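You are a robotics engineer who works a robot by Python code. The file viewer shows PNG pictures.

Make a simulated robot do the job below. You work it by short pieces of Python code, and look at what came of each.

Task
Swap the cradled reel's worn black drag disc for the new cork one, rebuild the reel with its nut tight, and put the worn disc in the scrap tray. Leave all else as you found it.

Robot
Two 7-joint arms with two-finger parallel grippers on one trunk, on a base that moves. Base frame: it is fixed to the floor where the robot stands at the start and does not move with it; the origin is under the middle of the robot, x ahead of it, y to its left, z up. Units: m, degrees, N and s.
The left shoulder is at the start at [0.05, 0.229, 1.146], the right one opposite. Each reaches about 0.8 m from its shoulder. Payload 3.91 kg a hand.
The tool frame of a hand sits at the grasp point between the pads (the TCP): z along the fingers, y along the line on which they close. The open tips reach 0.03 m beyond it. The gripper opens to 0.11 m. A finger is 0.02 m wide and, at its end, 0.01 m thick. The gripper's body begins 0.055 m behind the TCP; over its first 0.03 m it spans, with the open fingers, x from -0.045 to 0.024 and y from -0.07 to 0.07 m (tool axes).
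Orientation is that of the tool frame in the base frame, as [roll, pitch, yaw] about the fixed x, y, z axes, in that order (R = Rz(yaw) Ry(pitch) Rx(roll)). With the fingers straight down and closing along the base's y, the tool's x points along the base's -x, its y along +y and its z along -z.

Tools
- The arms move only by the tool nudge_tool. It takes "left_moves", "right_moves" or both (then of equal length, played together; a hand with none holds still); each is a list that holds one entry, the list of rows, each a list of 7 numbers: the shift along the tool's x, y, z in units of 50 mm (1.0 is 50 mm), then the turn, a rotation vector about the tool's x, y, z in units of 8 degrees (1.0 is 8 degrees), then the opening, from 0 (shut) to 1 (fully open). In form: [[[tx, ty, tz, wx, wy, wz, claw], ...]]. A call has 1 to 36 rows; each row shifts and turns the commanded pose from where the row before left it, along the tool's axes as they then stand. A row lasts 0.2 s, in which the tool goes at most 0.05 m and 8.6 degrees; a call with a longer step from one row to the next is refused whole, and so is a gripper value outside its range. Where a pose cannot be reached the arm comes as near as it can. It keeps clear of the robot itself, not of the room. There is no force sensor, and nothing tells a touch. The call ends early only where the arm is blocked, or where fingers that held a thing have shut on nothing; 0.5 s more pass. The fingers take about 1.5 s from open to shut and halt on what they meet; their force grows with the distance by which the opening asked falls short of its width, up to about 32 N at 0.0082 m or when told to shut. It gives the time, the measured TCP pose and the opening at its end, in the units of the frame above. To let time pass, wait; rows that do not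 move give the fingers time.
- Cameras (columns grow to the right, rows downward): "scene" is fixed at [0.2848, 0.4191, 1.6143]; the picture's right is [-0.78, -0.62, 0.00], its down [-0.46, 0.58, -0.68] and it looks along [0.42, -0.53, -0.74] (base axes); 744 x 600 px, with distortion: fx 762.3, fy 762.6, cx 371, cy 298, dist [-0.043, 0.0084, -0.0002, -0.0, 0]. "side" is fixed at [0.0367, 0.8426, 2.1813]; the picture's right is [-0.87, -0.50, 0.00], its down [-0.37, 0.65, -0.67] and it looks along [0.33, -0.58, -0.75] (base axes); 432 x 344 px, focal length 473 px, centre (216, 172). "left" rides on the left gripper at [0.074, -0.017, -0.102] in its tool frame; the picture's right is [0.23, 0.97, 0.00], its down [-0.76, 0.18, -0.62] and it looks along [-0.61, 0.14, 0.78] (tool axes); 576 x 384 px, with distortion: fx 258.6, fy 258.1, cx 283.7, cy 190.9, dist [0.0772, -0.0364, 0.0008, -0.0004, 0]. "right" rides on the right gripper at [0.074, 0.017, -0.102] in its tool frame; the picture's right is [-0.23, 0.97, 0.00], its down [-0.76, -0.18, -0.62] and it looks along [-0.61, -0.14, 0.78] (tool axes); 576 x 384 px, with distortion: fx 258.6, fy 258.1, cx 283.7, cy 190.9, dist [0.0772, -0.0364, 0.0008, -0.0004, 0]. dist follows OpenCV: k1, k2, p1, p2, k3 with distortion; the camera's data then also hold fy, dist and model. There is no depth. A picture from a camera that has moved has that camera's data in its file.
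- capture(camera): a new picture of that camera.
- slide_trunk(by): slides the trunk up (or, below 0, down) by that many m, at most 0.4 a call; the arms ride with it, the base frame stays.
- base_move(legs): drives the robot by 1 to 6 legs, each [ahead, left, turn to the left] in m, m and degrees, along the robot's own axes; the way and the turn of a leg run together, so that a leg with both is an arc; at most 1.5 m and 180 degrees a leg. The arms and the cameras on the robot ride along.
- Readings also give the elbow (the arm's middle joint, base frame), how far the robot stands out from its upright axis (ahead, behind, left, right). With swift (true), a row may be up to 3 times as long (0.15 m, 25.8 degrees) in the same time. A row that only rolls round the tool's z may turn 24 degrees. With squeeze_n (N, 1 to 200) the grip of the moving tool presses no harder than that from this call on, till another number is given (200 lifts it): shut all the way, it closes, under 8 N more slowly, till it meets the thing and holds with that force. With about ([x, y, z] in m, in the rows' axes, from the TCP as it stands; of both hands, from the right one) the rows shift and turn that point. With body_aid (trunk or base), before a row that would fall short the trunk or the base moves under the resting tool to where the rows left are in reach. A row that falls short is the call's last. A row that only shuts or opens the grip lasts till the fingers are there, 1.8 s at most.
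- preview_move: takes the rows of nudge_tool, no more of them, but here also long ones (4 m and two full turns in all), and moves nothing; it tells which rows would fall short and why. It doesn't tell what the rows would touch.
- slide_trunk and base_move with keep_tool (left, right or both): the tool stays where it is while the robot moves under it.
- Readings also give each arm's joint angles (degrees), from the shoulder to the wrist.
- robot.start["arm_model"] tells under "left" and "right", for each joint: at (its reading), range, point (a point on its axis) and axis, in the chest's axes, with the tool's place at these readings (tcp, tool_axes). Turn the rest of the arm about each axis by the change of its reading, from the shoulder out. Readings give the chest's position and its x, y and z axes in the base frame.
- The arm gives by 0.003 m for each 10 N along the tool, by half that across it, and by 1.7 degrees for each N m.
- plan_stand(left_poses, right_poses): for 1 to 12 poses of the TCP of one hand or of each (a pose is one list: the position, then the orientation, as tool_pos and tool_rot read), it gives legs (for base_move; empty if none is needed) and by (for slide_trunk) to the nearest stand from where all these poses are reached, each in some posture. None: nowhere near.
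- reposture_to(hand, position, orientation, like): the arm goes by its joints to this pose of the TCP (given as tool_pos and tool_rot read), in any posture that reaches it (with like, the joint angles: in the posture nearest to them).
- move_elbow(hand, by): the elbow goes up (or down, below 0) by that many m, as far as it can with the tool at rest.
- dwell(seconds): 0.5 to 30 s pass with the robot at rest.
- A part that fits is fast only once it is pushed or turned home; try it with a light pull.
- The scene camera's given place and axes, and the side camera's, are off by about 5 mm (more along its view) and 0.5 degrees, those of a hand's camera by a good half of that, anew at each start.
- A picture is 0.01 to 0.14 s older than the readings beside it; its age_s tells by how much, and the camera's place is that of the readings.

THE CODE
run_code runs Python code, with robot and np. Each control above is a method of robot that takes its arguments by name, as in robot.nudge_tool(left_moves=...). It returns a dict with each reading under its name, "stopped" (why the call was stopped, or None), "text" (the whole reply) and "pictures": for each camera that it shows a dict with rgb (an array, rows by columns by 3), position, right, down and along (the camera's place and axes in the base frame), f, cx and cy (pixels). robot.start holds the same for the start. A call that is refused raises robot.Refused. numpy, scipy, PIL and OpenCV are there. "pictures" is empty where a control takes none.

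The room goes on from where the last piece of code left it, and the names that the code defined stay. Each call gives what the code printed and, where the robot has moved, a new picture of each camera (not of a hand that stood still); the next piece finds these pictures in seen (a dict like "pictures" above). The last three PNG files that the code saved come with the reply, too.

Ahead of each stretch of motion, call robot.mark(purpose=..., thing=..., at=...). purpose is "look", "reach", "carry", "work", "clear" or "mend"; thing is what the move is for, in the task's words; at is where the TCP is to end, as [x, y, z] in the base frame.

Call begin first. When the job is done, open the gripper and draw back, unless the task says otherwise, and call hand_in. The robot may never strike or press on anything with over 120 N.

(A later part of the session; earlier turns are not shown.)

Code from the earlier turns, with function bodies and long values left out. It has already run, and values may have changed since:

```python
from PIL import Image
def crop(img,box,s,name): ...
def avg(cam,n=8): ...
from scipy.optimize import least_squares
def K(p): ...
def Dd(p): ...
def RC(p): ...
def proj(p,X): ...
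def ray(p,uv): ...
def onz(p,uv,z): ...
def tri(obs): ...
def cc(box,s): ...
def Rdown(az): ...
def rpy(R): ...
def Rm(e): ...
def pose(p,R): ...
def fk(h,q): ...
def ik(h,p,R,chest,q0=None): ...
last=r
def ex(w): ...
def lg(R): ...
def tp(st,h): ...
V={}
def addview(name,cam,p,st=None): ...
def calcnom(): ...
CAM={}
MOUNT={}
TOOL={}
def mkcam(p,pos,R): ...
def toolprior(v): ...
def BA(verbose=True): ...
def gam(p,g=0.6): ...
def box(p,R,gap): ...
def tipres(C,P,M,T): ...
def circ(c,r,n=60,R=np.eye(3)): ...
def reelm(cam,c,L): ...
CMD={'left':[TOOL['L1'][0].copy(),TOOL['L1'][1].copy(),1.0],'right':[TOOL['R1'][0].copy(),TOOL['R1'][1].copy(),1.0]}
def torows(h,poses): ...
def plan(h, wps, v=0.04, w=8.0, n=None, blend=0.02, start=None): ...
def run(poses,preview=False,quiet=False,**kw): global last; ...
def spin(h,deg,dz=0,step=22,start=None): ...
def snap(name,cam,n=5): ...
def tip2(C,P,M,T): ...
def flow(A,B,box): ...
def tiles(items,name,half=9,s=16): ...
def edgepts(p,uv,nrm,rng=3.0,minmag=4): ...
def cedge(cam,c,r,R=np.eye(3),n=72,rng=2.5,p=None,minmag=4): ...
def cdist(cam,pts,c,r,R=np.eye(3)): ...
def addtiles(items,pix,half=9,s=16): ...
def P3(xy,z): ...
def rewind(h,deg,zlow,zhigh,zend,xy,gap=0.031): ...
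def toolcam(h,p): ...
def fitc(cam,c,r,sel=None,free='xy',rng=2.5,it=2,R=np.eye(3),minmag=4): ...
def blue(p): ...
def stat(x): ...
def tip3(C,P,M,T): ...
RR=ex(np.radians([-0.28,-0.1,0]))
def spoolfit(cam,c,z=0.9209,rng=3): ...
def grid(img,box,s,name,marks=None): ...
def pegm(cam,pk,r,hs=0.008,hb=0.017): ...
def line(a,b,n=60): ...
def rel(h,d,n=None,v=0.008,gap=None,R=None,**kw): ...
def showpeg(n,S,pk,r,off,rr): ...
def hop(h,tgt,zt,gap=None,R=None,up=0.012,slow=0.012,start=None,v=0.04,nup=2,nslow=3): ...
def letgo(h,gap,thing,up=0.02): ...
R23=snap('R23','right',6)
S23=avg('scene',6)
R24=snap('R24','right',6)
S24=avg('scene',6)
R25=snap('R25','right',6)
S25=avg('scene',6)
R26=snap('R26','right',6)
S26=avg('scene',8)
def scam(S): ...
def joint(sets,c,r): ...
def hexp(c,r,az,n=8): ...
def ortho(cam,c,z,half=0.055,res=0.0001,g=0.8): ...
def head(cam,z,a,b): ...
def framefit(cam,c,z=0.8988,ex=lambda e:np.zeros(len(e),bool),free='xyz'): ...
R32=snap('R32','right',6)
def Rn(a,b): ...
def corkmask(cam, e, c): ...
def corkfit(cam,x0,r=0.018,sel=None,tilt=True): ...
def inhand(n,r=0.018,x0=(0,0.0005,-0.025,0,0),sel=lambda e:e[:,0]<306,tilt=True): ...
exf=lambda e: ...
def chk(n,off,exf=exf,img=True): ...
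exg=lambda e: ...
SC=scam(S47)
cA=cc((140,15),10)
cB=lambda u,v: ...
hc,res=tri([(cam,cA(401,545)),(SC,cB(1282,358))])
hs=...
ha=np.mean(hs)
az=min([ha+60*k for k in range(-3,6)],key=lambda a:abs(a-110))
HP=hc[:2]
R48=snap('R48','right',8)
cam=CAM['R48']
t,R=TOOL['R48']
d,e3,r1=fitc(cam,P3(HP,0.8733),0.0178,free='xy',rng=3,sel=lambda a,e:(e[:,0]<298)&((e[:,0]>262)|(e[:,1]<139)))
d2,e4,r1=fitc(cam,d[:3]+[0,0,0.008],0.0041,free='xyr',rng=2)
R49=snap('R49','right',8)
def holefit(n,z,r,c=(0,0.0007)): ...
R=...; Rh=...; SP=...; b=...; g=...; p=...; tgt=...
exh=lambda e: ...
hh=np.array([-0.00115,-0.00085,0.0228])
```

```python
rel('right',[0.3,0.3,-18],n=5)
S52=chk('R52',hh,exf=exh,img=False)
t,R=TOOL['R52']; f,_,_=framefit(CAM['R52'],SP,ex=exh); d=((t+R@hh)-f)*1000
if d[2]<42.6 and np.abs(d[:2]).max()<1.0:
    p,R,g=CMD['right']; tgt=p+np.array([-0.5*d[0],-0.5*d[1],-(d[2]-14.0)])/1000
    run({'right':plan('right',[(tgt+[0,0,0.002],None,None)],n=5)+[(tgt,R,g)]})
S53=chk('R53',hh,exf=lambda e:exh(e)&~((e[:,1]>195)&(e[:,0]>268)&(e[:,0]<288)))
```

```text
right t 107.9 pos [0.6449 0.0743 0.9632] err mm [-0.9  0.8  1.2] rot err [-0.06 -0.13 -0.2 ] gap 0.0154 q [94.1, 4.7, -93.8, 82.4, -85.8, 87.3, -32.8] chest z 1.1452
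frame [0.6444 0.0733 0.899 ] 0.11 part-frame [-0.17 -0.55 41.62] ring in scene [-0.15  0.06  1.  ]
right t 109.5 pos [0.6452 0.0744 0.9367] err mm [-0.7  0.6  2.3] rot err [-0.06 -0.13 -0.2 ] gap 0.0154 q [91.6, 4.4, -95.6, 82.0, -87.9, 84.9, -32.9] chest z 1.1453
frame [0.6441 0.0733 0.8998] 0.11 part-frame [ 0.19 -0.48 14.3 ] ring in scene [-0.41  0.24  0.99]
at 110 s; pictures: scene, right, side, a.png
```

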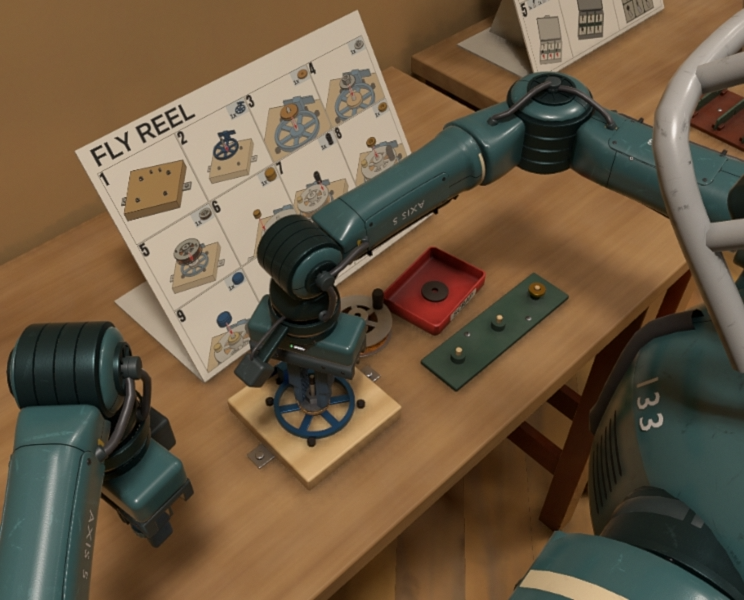

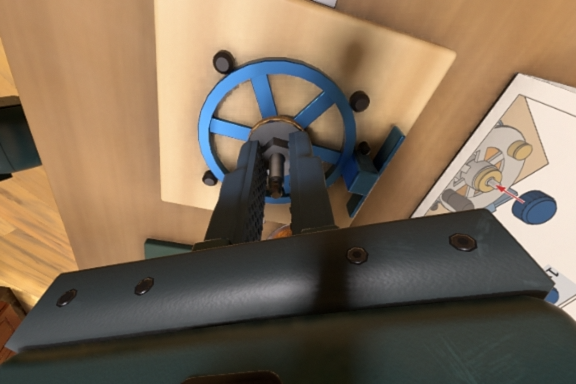

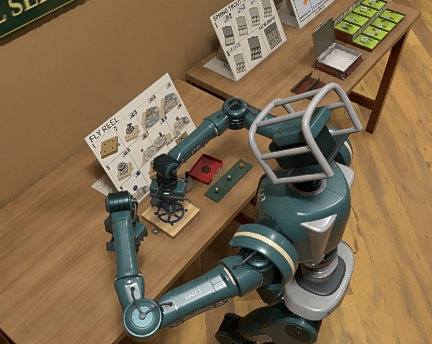

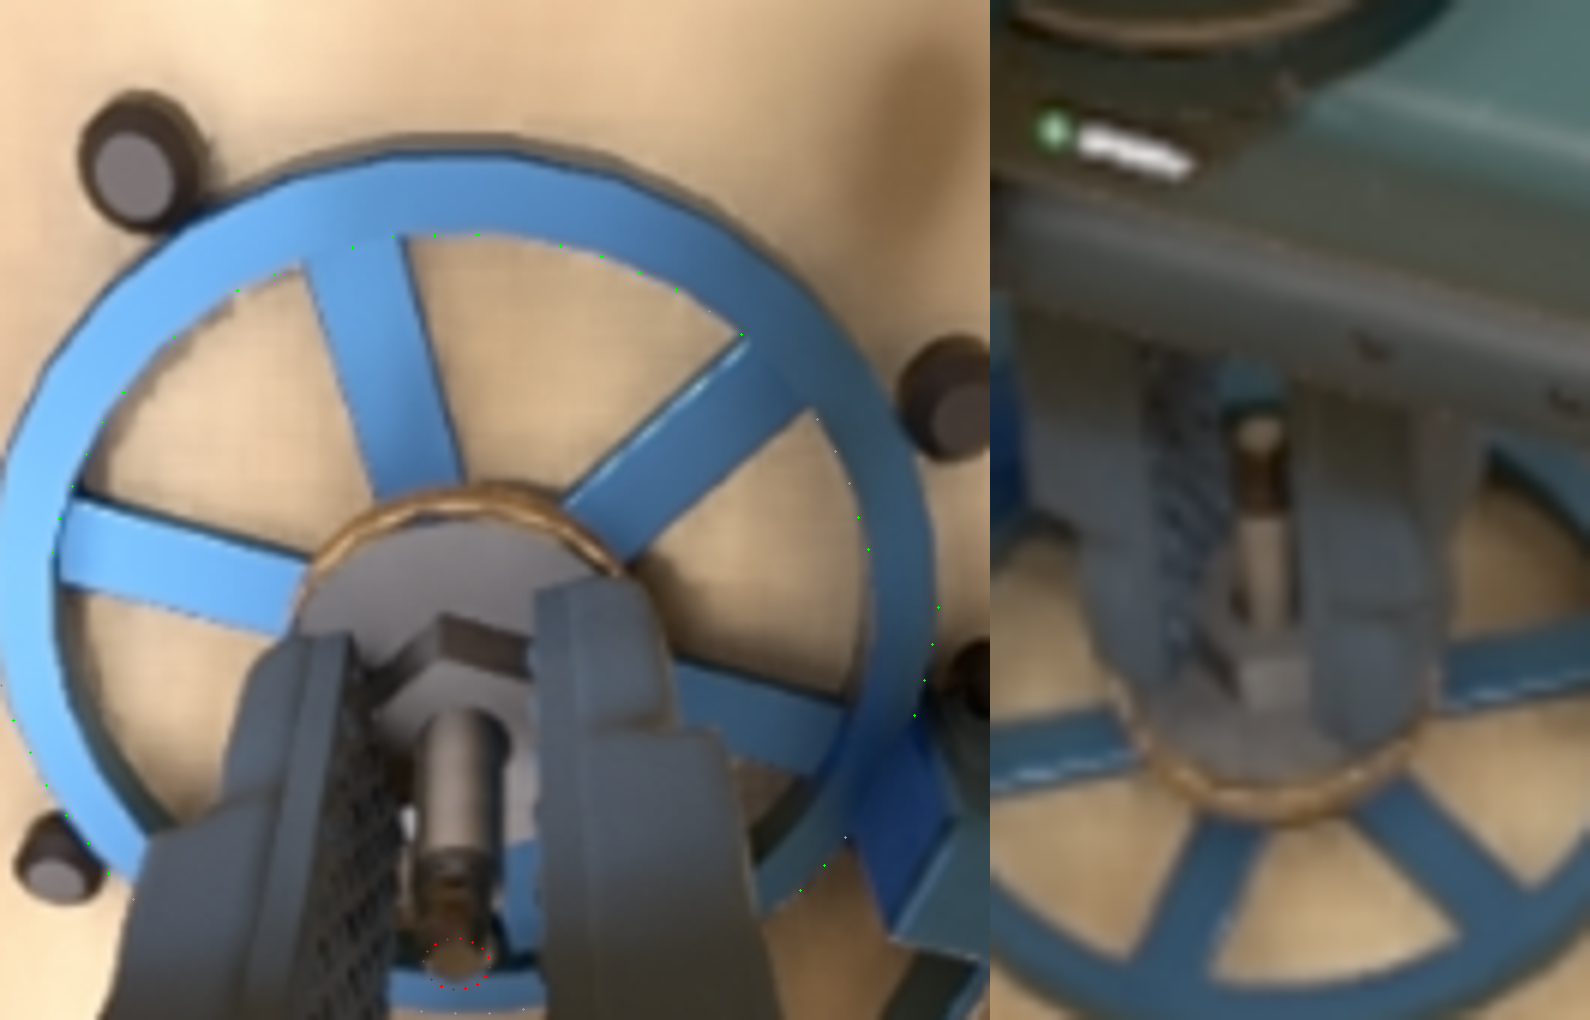

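```python
run({'right':[letgo('right',0.025,"drive hub",0.0)]})
R54=snap('R54','right',8); cam=CAM['R54']
f,_,_=framefit(cam,SP,ex=exh)
im1=grid(gam(R54,0.8),(240,110,320,200),10,None,[proj(cam,hexp(f+[0,0,0.0143],0.0092,-9.6))])
SPK=np.array([0.688,-0.055])
robot.mark(purpose="reach",thing="spool",at=P3(SPK,0.9235).tolist())
p,R,g=CMD['right']; Rs=RR@Rdown(84); tgt=P3(SPK+[0.0008,-0.0005],0.949)
a=plan('right',[(p+[0,0,0.012],None,None)],n=2)
b=plan('right',[(P3(p,1.0),None,0.03),(P3(tgt,0.99),Rs,0.034),(tgt+[0,0,0.012],None,None)],start=a[-1],v=0.035,blend=0.025)
c=[(tgt+[0,0,d],Rs,b[-1][2]) for d in(0.005,0.0015,0)]
run({'right':a+b+c})
R55=snap('R55','right',8); S55=avg('scene',8)
cam=CAM['R55']; t,R=TOOL['R55']
sp,e1,r1=spoolfit(cam,SPK,0.8917); print(t,'spool',sp,r1,(sp[:3]-t)*1000)
si,e2,r1=fitc(cam,sp[:3],0.0246,free='xy',rng=2.5); print('inner',(si[:3]-t)*1000,r1)
Image.fromarray(im1).save('c.png')
grid(R55['f32'],(195,45,365,200),7,'a.png',[e1,e2])
Image.fromarray(np.hstack([grid(gam(x,0.7),(275,365,355,435),10,None) for x in(S26,S55)])).save('b.png')
```

```text
right t 110.1 pos [0.6454 0.0746 0.9365] err mm [-0.5  0.8  2.1] rot err [ 0.07 -0.19 -0.2 ] gap 0.0245 q [91.6, 4.4, -95.6, 82.0, -88.0, 84.9, -32.9] chest z 1.1452
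right t 113.0 pos [ 0.6871 -0.0547  0.951 ] err mm [-1.7  0.8  2. ] rot err [ 0.15 -0.19  0.1 ] gap 0.0336 q [93.7, 23.9, -96.2, 88.8, -86.7, 85.5, -19.6] chest z 1.145
[ 0.6874 -0.0549  0.9507] spool [ 0.6874 -0.0559  0.8921  0.0425] 0.08359088671796397 [ -0.0302  -1.0783 -58.6362]
inner [ -0.1062  -0.957  -58.6362] 0.10468164519716826
at 113 s; pictures: scene, right, side, c.png, a.png, b.png
```

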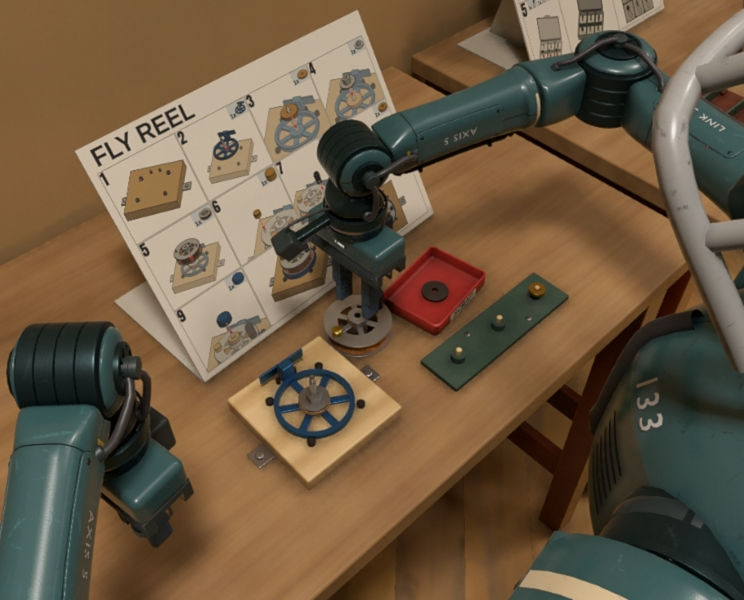

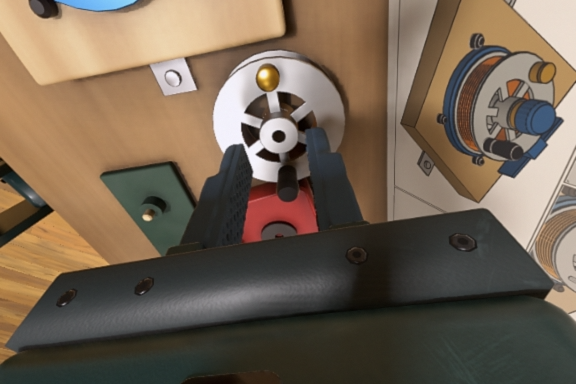

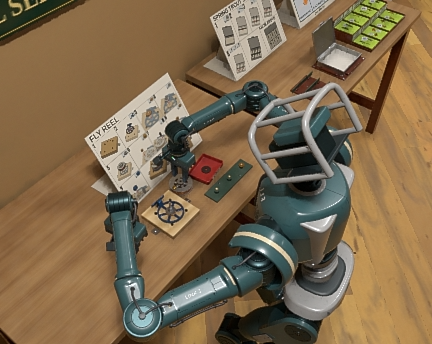

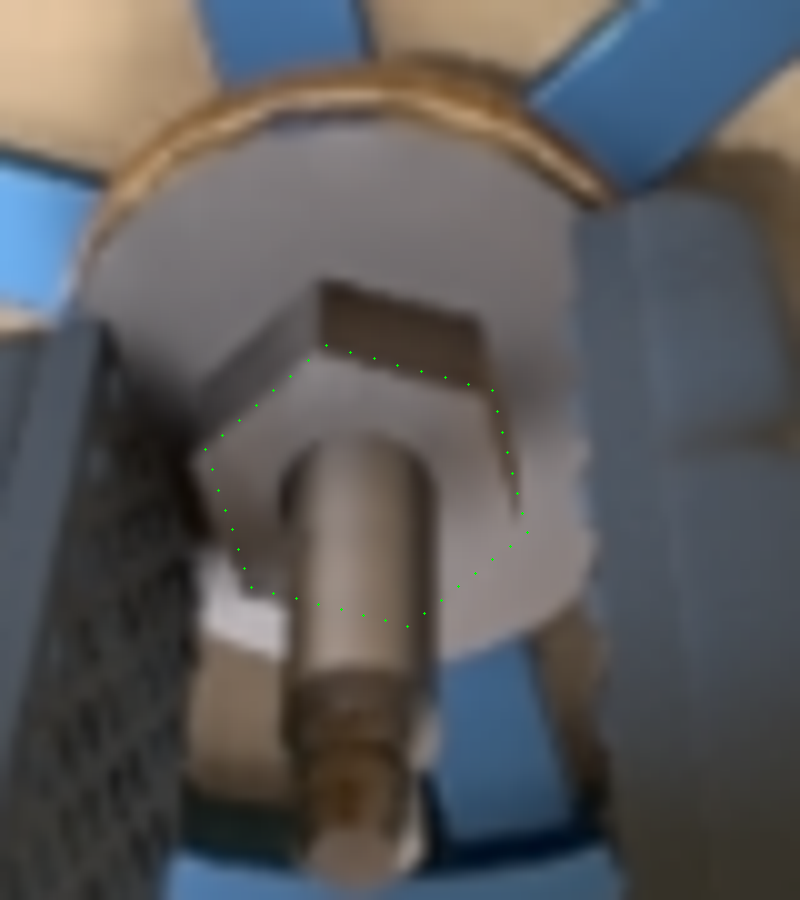

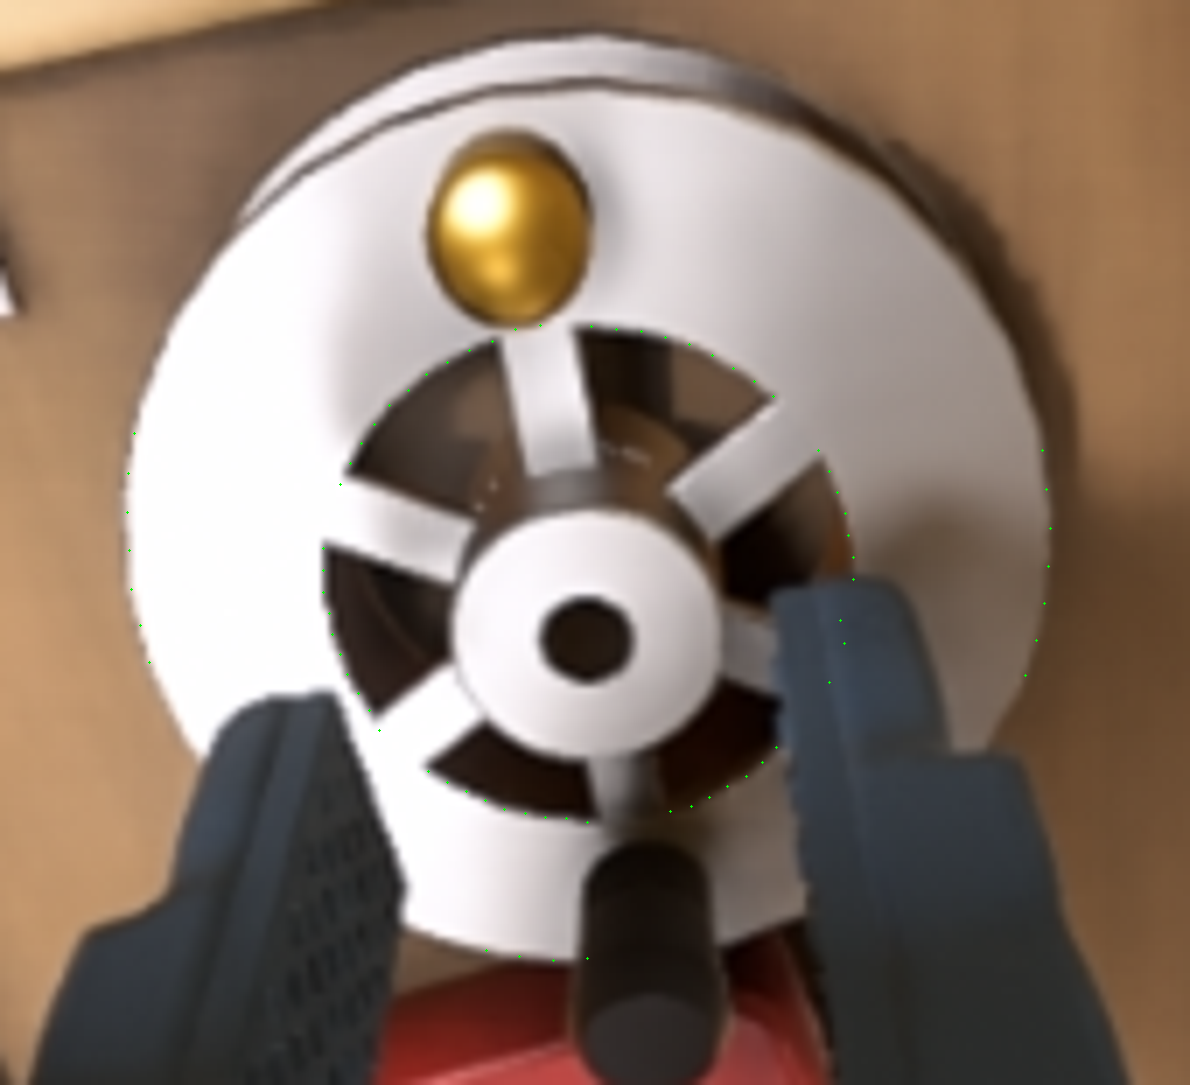

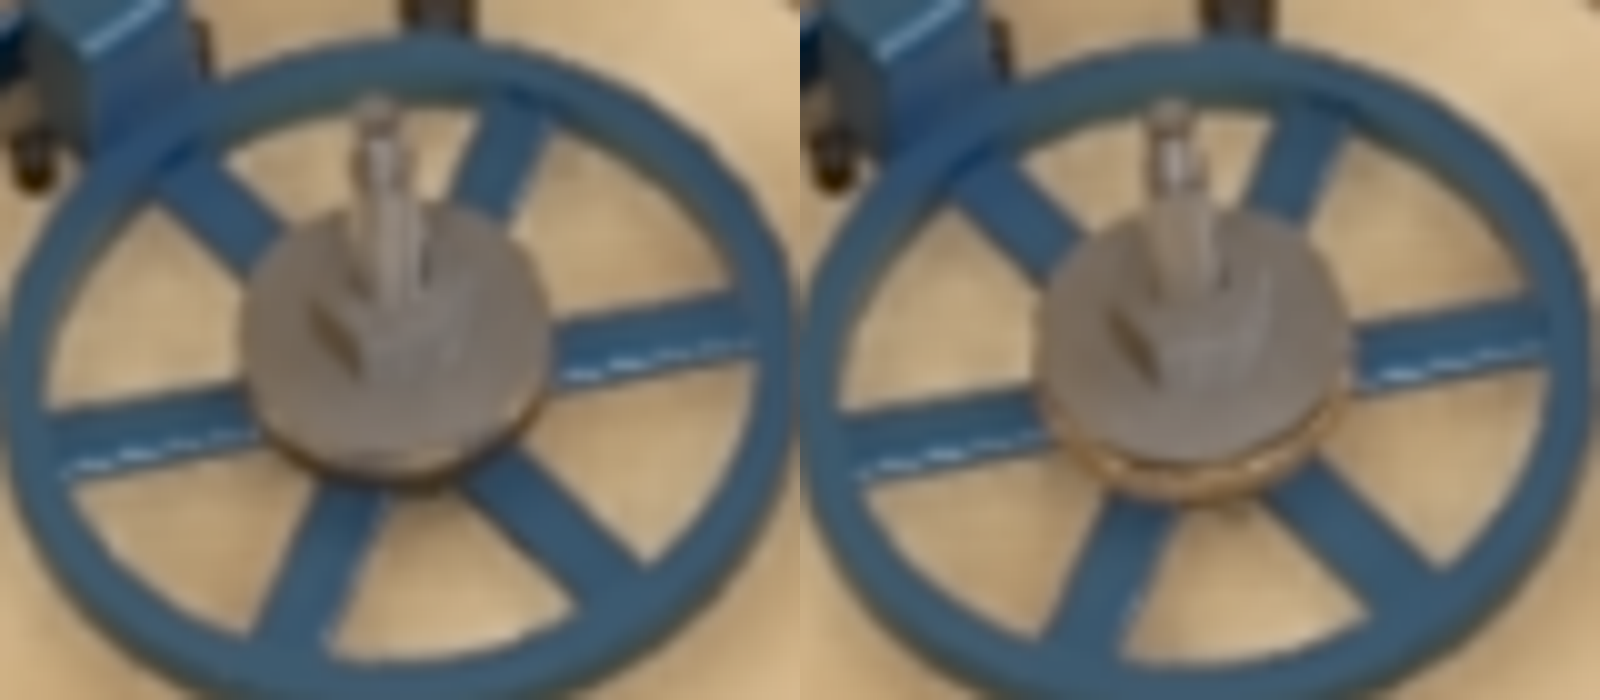

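```python
p,R,g=CMD['right']; tgt=p+np.array([0.2,-1.0,-26.2])/1000
run({'right':plan('right',[(tgt+[0,0,0.002],None,None)],n=4)+[(tgt,R,g),(tgt,R,0.0)]},squeeze_n=28)
R56=snap('R56','right',8)
def spin_hand(n):
    cam=toolcam('right',V[n]['pic']); sp,e,r1=spoolfit(cam,(0,0.0005),-0.0322); print(n,'spool in hand',(sp[:3]*[1000,-1000,-1000]).round(2),round(r1,2)); return sp[:3]*[1,-1,-1]
spin_hand('R23'); spin_hand('R26'); sh=spin_hand('R56')
holefit('R26',0.0322-0.009,0.0042); hs_,e=holefit('R56',sh[2]-0.009,0.0042)
print('weight',flow(R26,R56,(246,72,280,110)),'knob',flow(R26,R56,(272,185,302,232)))
if 0.023<last['right_finger_gap']<0.0255:
    SP=np.array([0.6446,0.0733])
    robot.mark(purpose="carry",thing="spool",at=P3(SP,0.953).tolist())
    p,R,g=CMD['right']; tgt=P3(SP+[0.001,-0.0007],1.004)
    a=plan('right',[(p+[0,0,0.012],None,None)],n=2)
    b=plan('right',[(P3(p,1.015),None,None),(P3(tgt,1.028),None,None),(tgt+[0,0,0.008],None,None)],start=a[-1],v=0.032,blend=0.04)
    c=[(tgt+[0,0,d],R,g) for d in(0.004,0.001,0)]
    run({'right':a+b+c})
R57=snap('R57','right',8); S57=avg('scene',6)
Image.fromarray(np.hstack([grid(x['f32'],(190,15,390,235),4,None) for x in(R25,R57)])).save('a.png')
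Image.fromarray(np.hstack([grid(gam(x,0.7),(255,330,370,455),7,None) for x in(S25,S57)])).save('b.png')
```

```text
right t 115.0 pos [ 0.6883 -0.0556  0.9241] err mm [-0.7  0.9  1.3] rot err [ 0.26 -0.1   0.1 ] gap 0.0242 q [91.2, 23.8, -97.5, 88.4, -88.9, 83.1, -19.7] chest z 1.145
R23 spool in hand [ 0.58 -0.22 31.47] 0.18
R26 spool in hand [ 0.4  -0.53 31.72] 0.15
R56 spool in hand [ 0.14 -0.48 32.17] 0.14
R26 hole in hand [ 0.2  -0.62 23.2   4.25] 0.04
R56 hole in hand [ 0.28 -0.56 23.17  4.23] 0.06
weight [0.39 0.09 1.  ] knob [-0.07 -0.16  1.  ]
right t 118.0 pos [0.6441 0.0728 1.0051] err mm [-1.5  0.2  1.1] rot err [ 0.25 -0.2   0.1 ] gap 0.0242 q [99.0, 4.8, -92.6, 81.9, -81.1, 89.6, -7.3] chest z 1.147
at 118 s; pictures: scene, right, side, a.png, b.png
```

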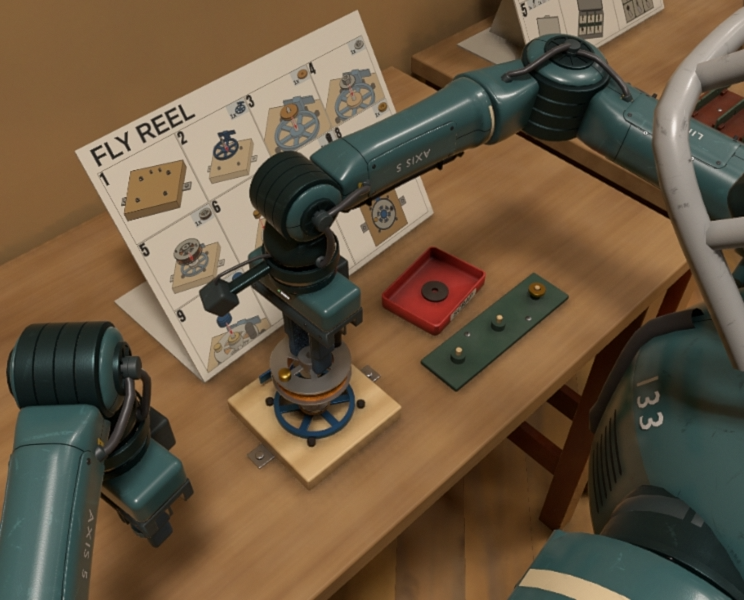

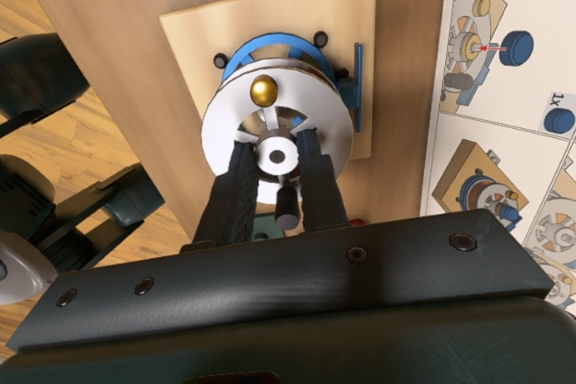

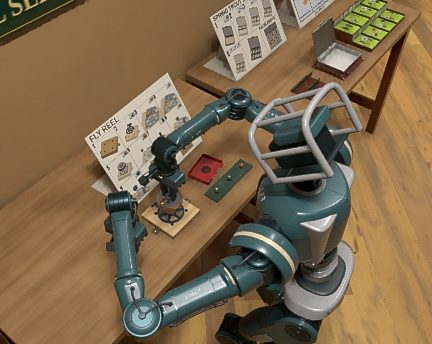

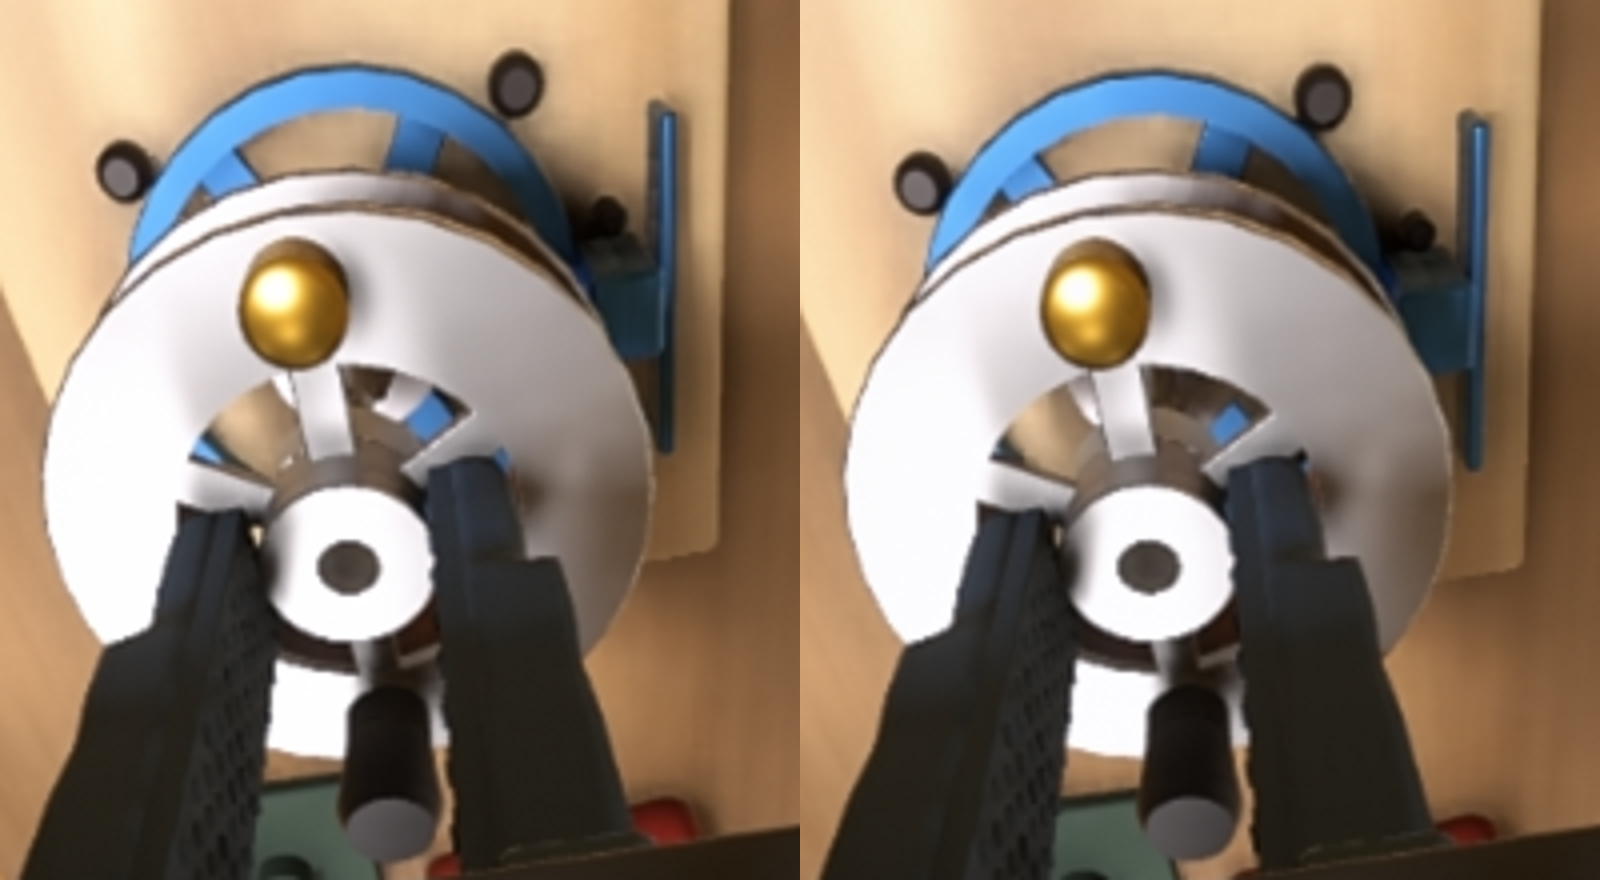

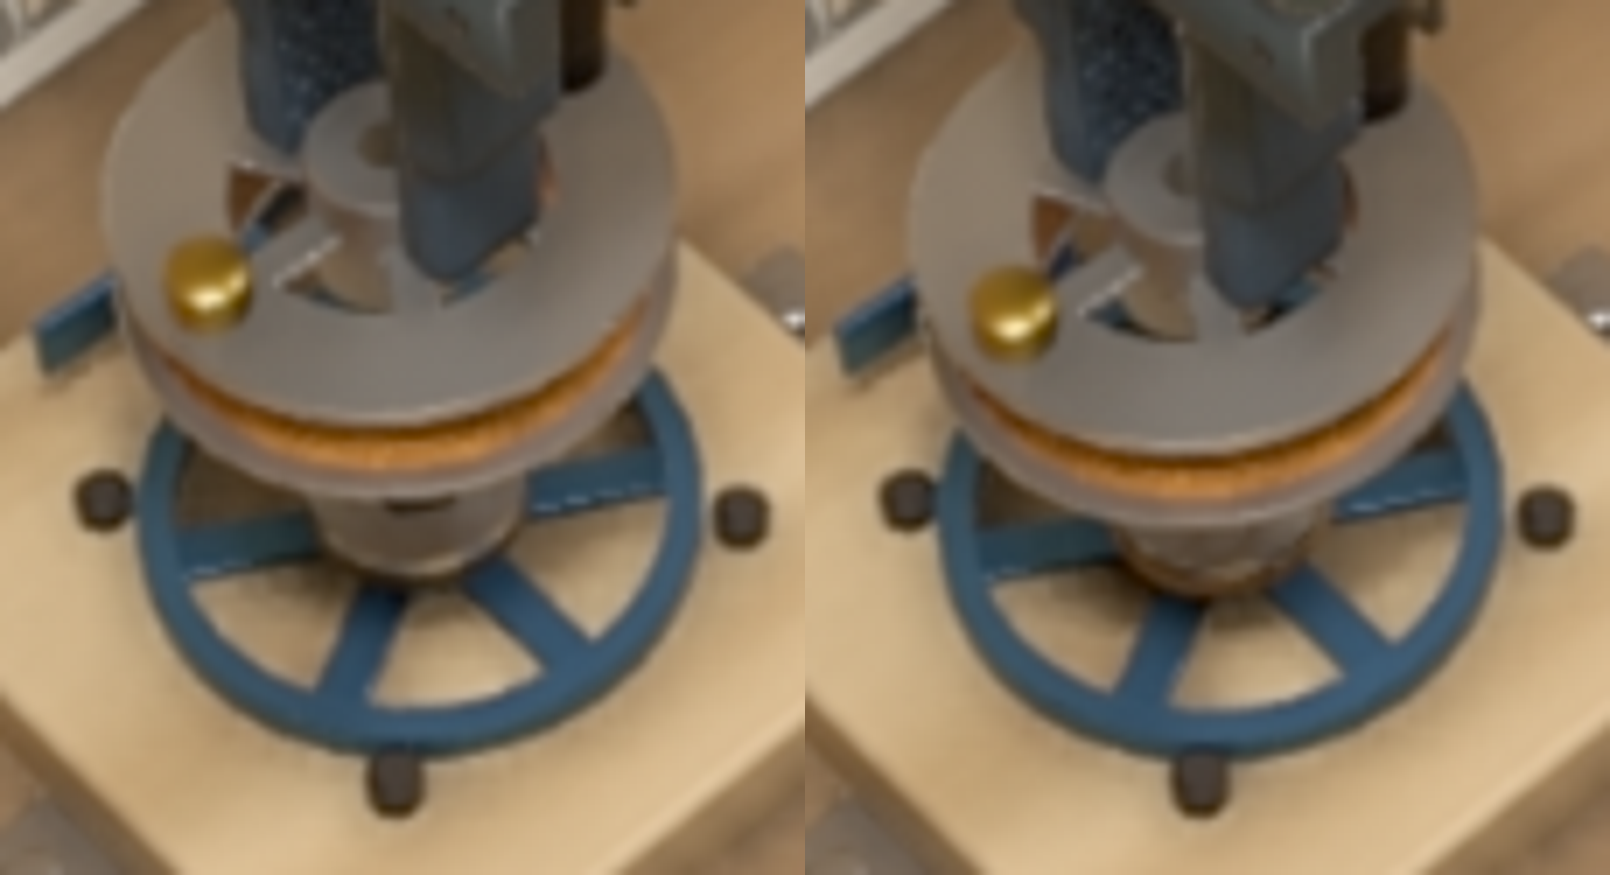

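```python
def recam(n):
    v=V[n]; t,R=toolprior(v); h=v['cam']; return mkcam(v['pic'],t+R@MOUNT[h][0],R@MOUNT[h][1]),t,R
def arcfit(n,c,half=48):
    cam,t,R=recam(n); f=cam['f32']; q=dict(cam); b=(f[...,2]-f[...,0]).clip(0,None); q['f32']=np.dstack([b]*3)
    az=np.degrees(np.arctan2(*(cam['position'][:2]-c[:2])[::-1])); A=np.arange(144)*2.5; m=np.abs((A-az+180)%360-180)<half
    x=np.array([c[0],c[1],0.8988])
    for rng in(3.5,1.5):
        e,ok=cedge(cam,x,0.0456,n=144,rng=rng,p=q); e=e[ok&m]
        s=least_squares(lambda y:cdist(cam,e,np.r_[y,0.8988],0.0456),x[:2],x_scale=.001,loss='cauchy',f_scale=0.3); x[:2]=s.x
    return x,e,t,R
for n in('R28','R42','R43','R44','R45'):
    x,e,t,R=arcfit(n,SP); f,_,_=framefit(recam(n)[0],SP,ex=exf); print(n,'arc-full',((x-f)*1000).round(2))
bore=np.array([0.0002,-0.00055,0.039])
for n in('R23','R24','R25','R57'):
    x,e,t,R=arcfit(n,SP); print(n,x,'bore-frame',((t+R@bore-x)*1000).round(2),len(e))
```

```text
R28 arc-full [-0.11 -0.28  0.17]
R42 arc-full [-0.21 -0.4  -0.69]
R43 arc-full [-0.13 -0.32 -0.07]
R44 arc-full [-0.13 -0.25  0.63]
R45 arc-full [-0.14 -0.32  0.02]
R23 [0.6432 0.0727 0.8988] bore-frame [ 0.5   0.17 15.27] 38
R24 [0.6424 0.0718 0.8988] bore-frame [ 0.38  0.25 23.21] 39
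R25 [0.6431 0.0728 0.8988] bore-frame [ 0.05 -0.22 72.91] 39
R57 [0.6438 0.0734 0.8988] bore-frame [-0.26 -0.25 67.28] 39
at 118 s; pictures: none, as the robot has not moved
```

```python
def chs(n):
    snap(n,'right',6); x,e,t,R=arcfit(n,SP); d=(t+R@bore-x)*1000-[0.35,0.25,15.0]
    print(n,'off',d.round(2),'weight',flow(R56,V[n]['pic'],(246,72,280,110)),'knob',flow(R56,V[n]['pic'],(276,185,300,230))); return d
rel('right',[0.5,0.5,-19],n=4); d=chs('R58')
if np.abs(d[:2]).max()<0.9:
    rel('right',[-0.7*d[0],-0.7*d[1],-10],n=3); d=chs('R59')
    if np.abs(d[:2]).max()<0.9 and d[2]<25:
        rel('right',[-0.7*d[0],-0.7*d[1],-12],n=4); d=chs('R60')
P=avg('right',4); S60=avg('scene',6)
Image.fromarray(np.hstack([grid(x['f32'],(190,15,390,235),4,None) for x in(R24,P)])).save('a.png')
Image.fromarray(np.hstack([grid(gam(x,0.7),(255,330,370,455),7,None) for x in(S24,S60)])).save('b.png')
```

```text
right t 119.3 pos [0.6439 0.0739 0.9845] err mm [-2.2  0.8 -0.5] rot err [ 0.26 -0.1   0.1 ] gap 0.0242 q [97.1, 4.7, -93.9, 82.1, -82.6, 87.8, -7.1] chest z 1.147
R58 off [-0.36  0.34 32.24] weight [-0.19  0.01  0.93] knob [0.03 0.22 0.92]
right t 120.2 pos [0.646  0.0731 0.9758] err mm [-0.3  0.2  0.8] rot err [ 0.16 -0.09  0.1 ] gap 0.0242 q [96.3, 4.6, -94.6, 81.9, -83.4, 87.0, -7.3] chest z 1.147
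R59 off [ 0.74  0.15 22.48] weight [-0.18  0.03  0.93] knob [0.02 0.2  0.95]
right t 121.4 pos [0.6451 0.0748 0.9629] err mm [-0.7  2.  -0.1] rot err [ 0.26 -0.1   0.1 ] gap 0.0242 q [95.2, 4.6, -95.4, 82.3, -84.4, 85.9, -6.9] chest z 1.147
R60 off [-0.2   0.37 10.39] weight [-0.14 -0.03  0.93] knob [-0.03  0.29  0.96]
at 121 s; pictures: scene, right, side, a.png, b.png
```

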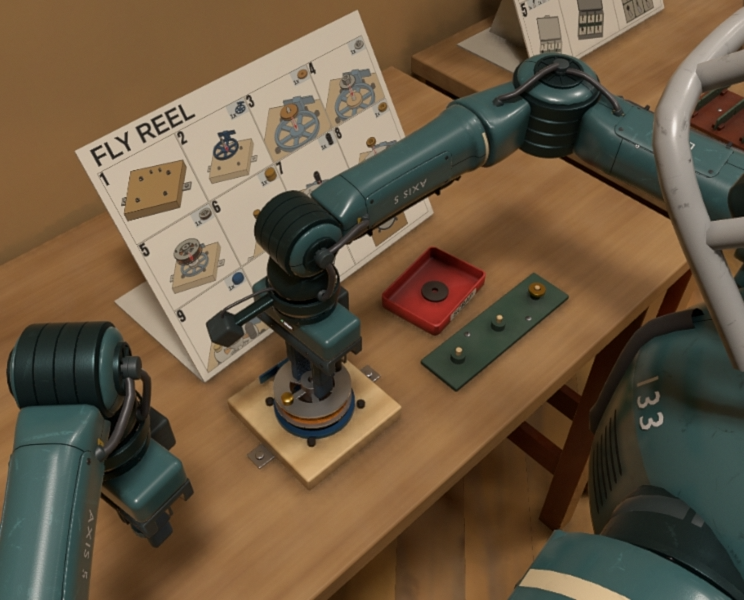

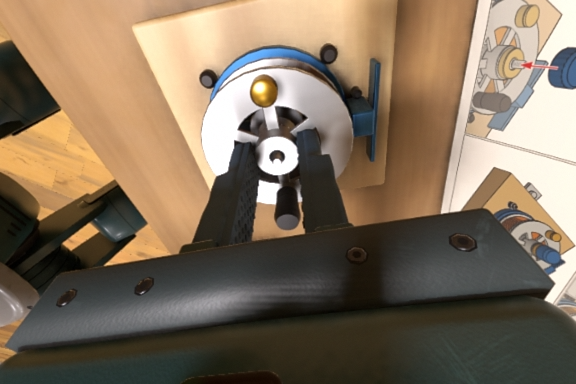

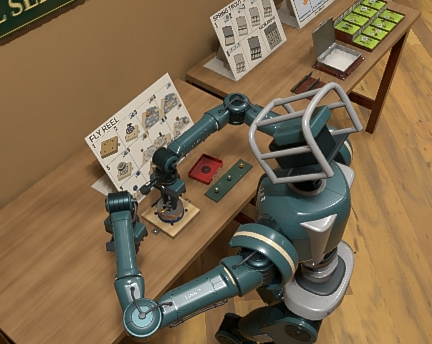

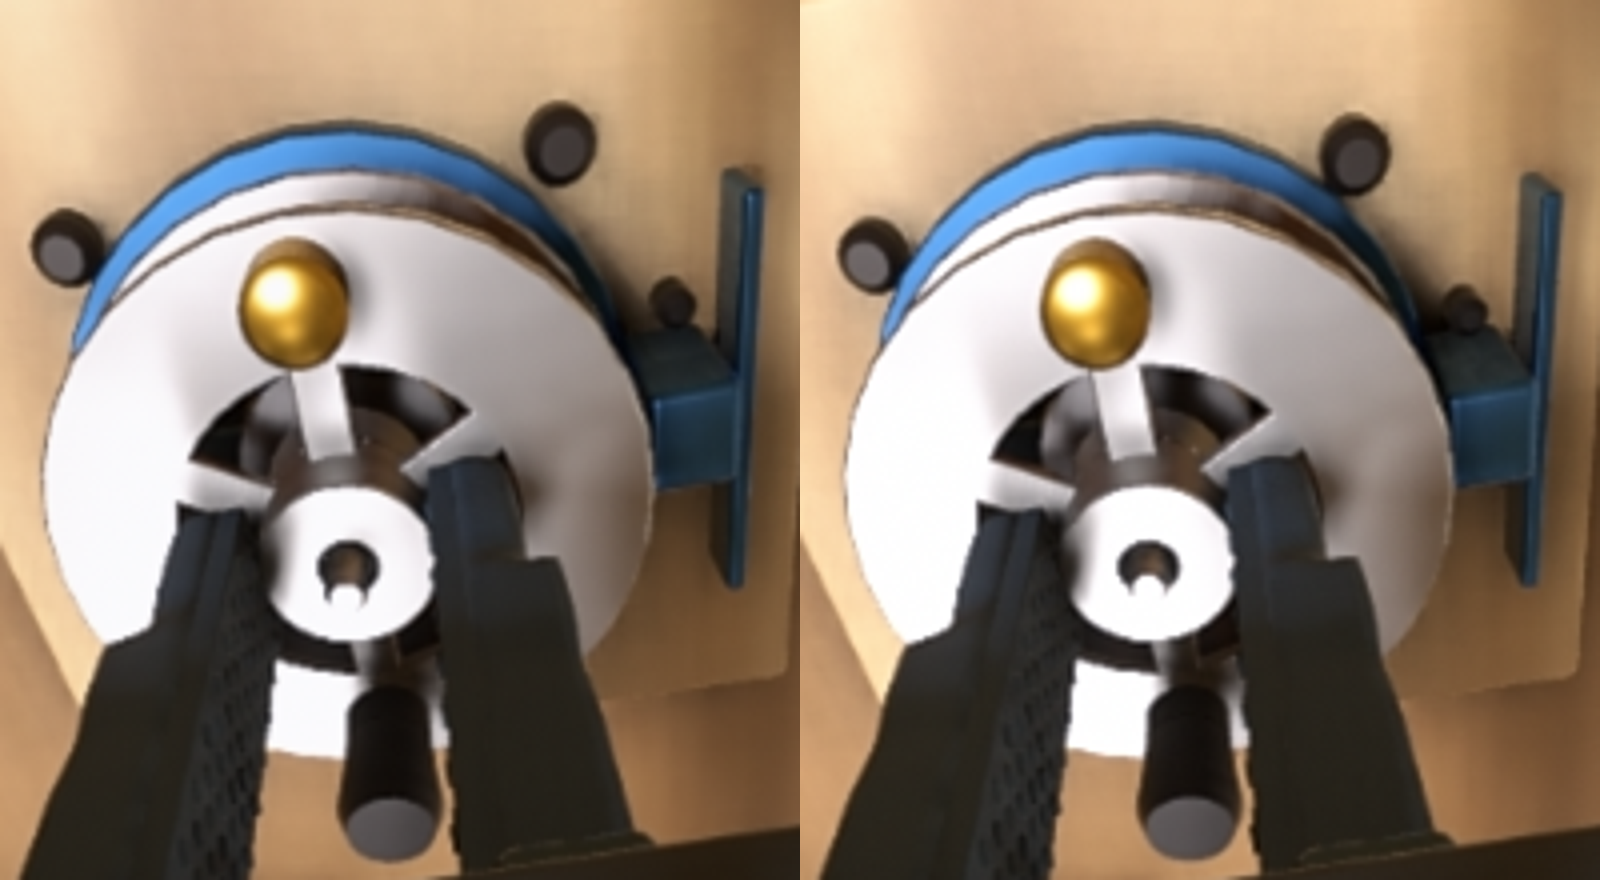

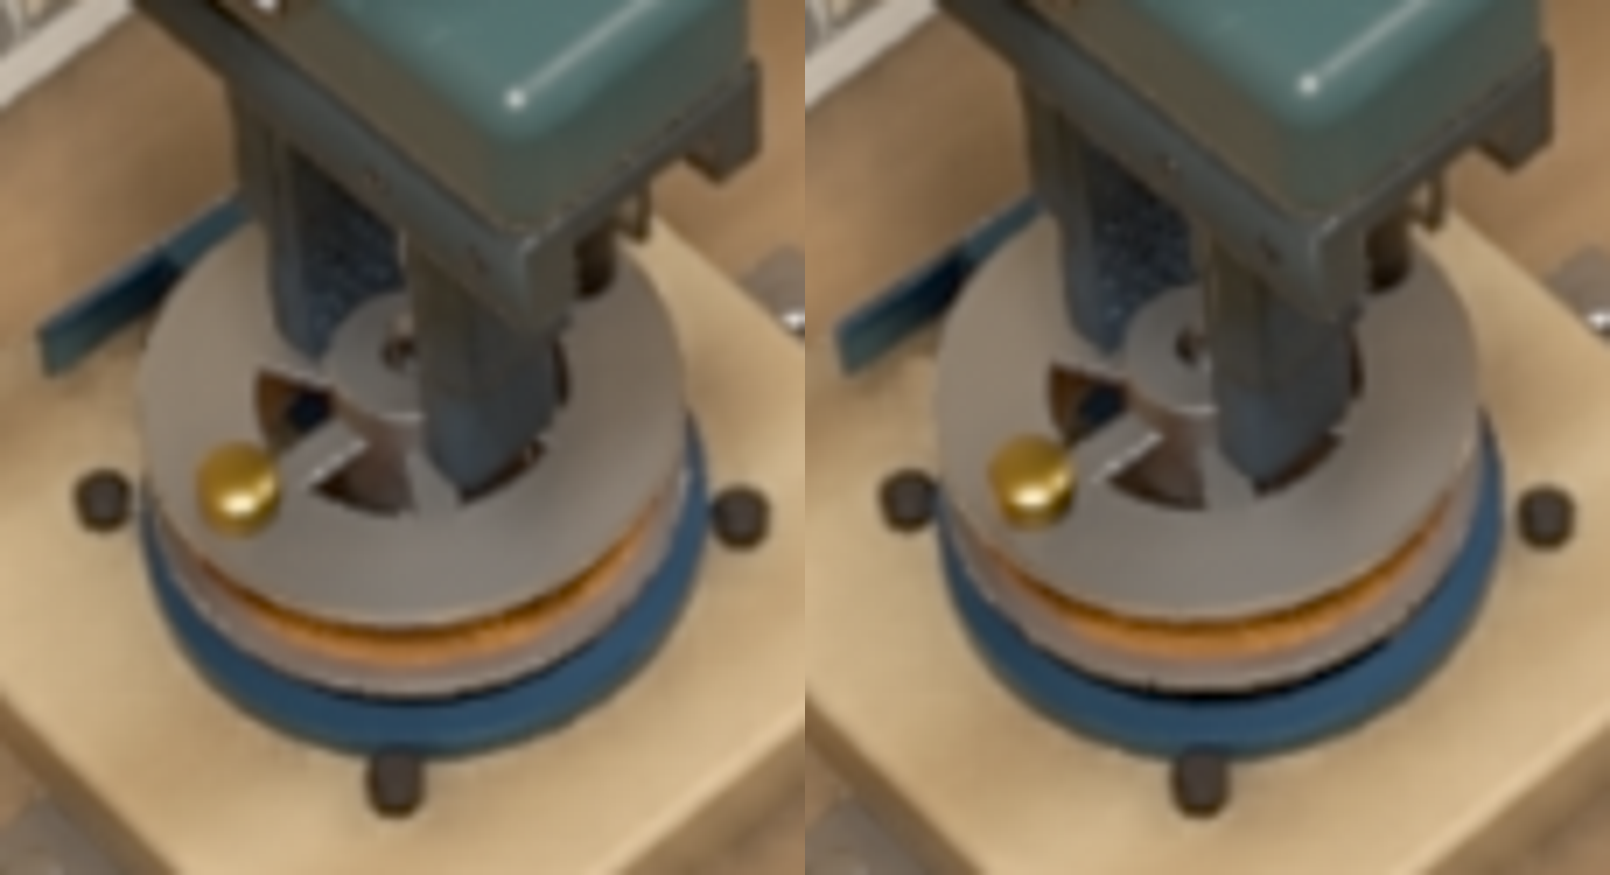

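```python
rel('right',[0,-0.6,-11.6],n=5); d=chs('R61')
P=V['R61']['pic']; S61=avg('scene',6)
print('tip vs before',flow(R23,P,(269,163,284,178)),'foot',flow(R23,P,(355,95,388,150)))
Image.fromarray(np.hstack([grid(x['f32'],(230,100,330,210),8,None) for x in(R23,P)])).save('a.png')
Image.fromarray(np.hstack([grid(gam(x,0.7),(255,330,370,455),7,None) for x in(S23,S61)])).save('b.png')
```

```text
right t 122.6 pos [0.6449 0.0725 0.9533] err mm [-0.9  0.3  1.9] rot err [ 0.25 -0.2   0.1 ] gap 0.0242 q [94.3, 4.7, -96.1, 82.6, -85.2, 84.9, -6.7] chest z 1.1471
R61 off [-0.6   0.12  0.52] weight [-0.11 -0.04  0.94] knob [-0.08  0.32  0.95]
tip vs before [ 1.38 -0.56  0.97] foot [1.23 1.1  0.95]
at 123 s; pictures: scene, right, side, a.png, b.png
```

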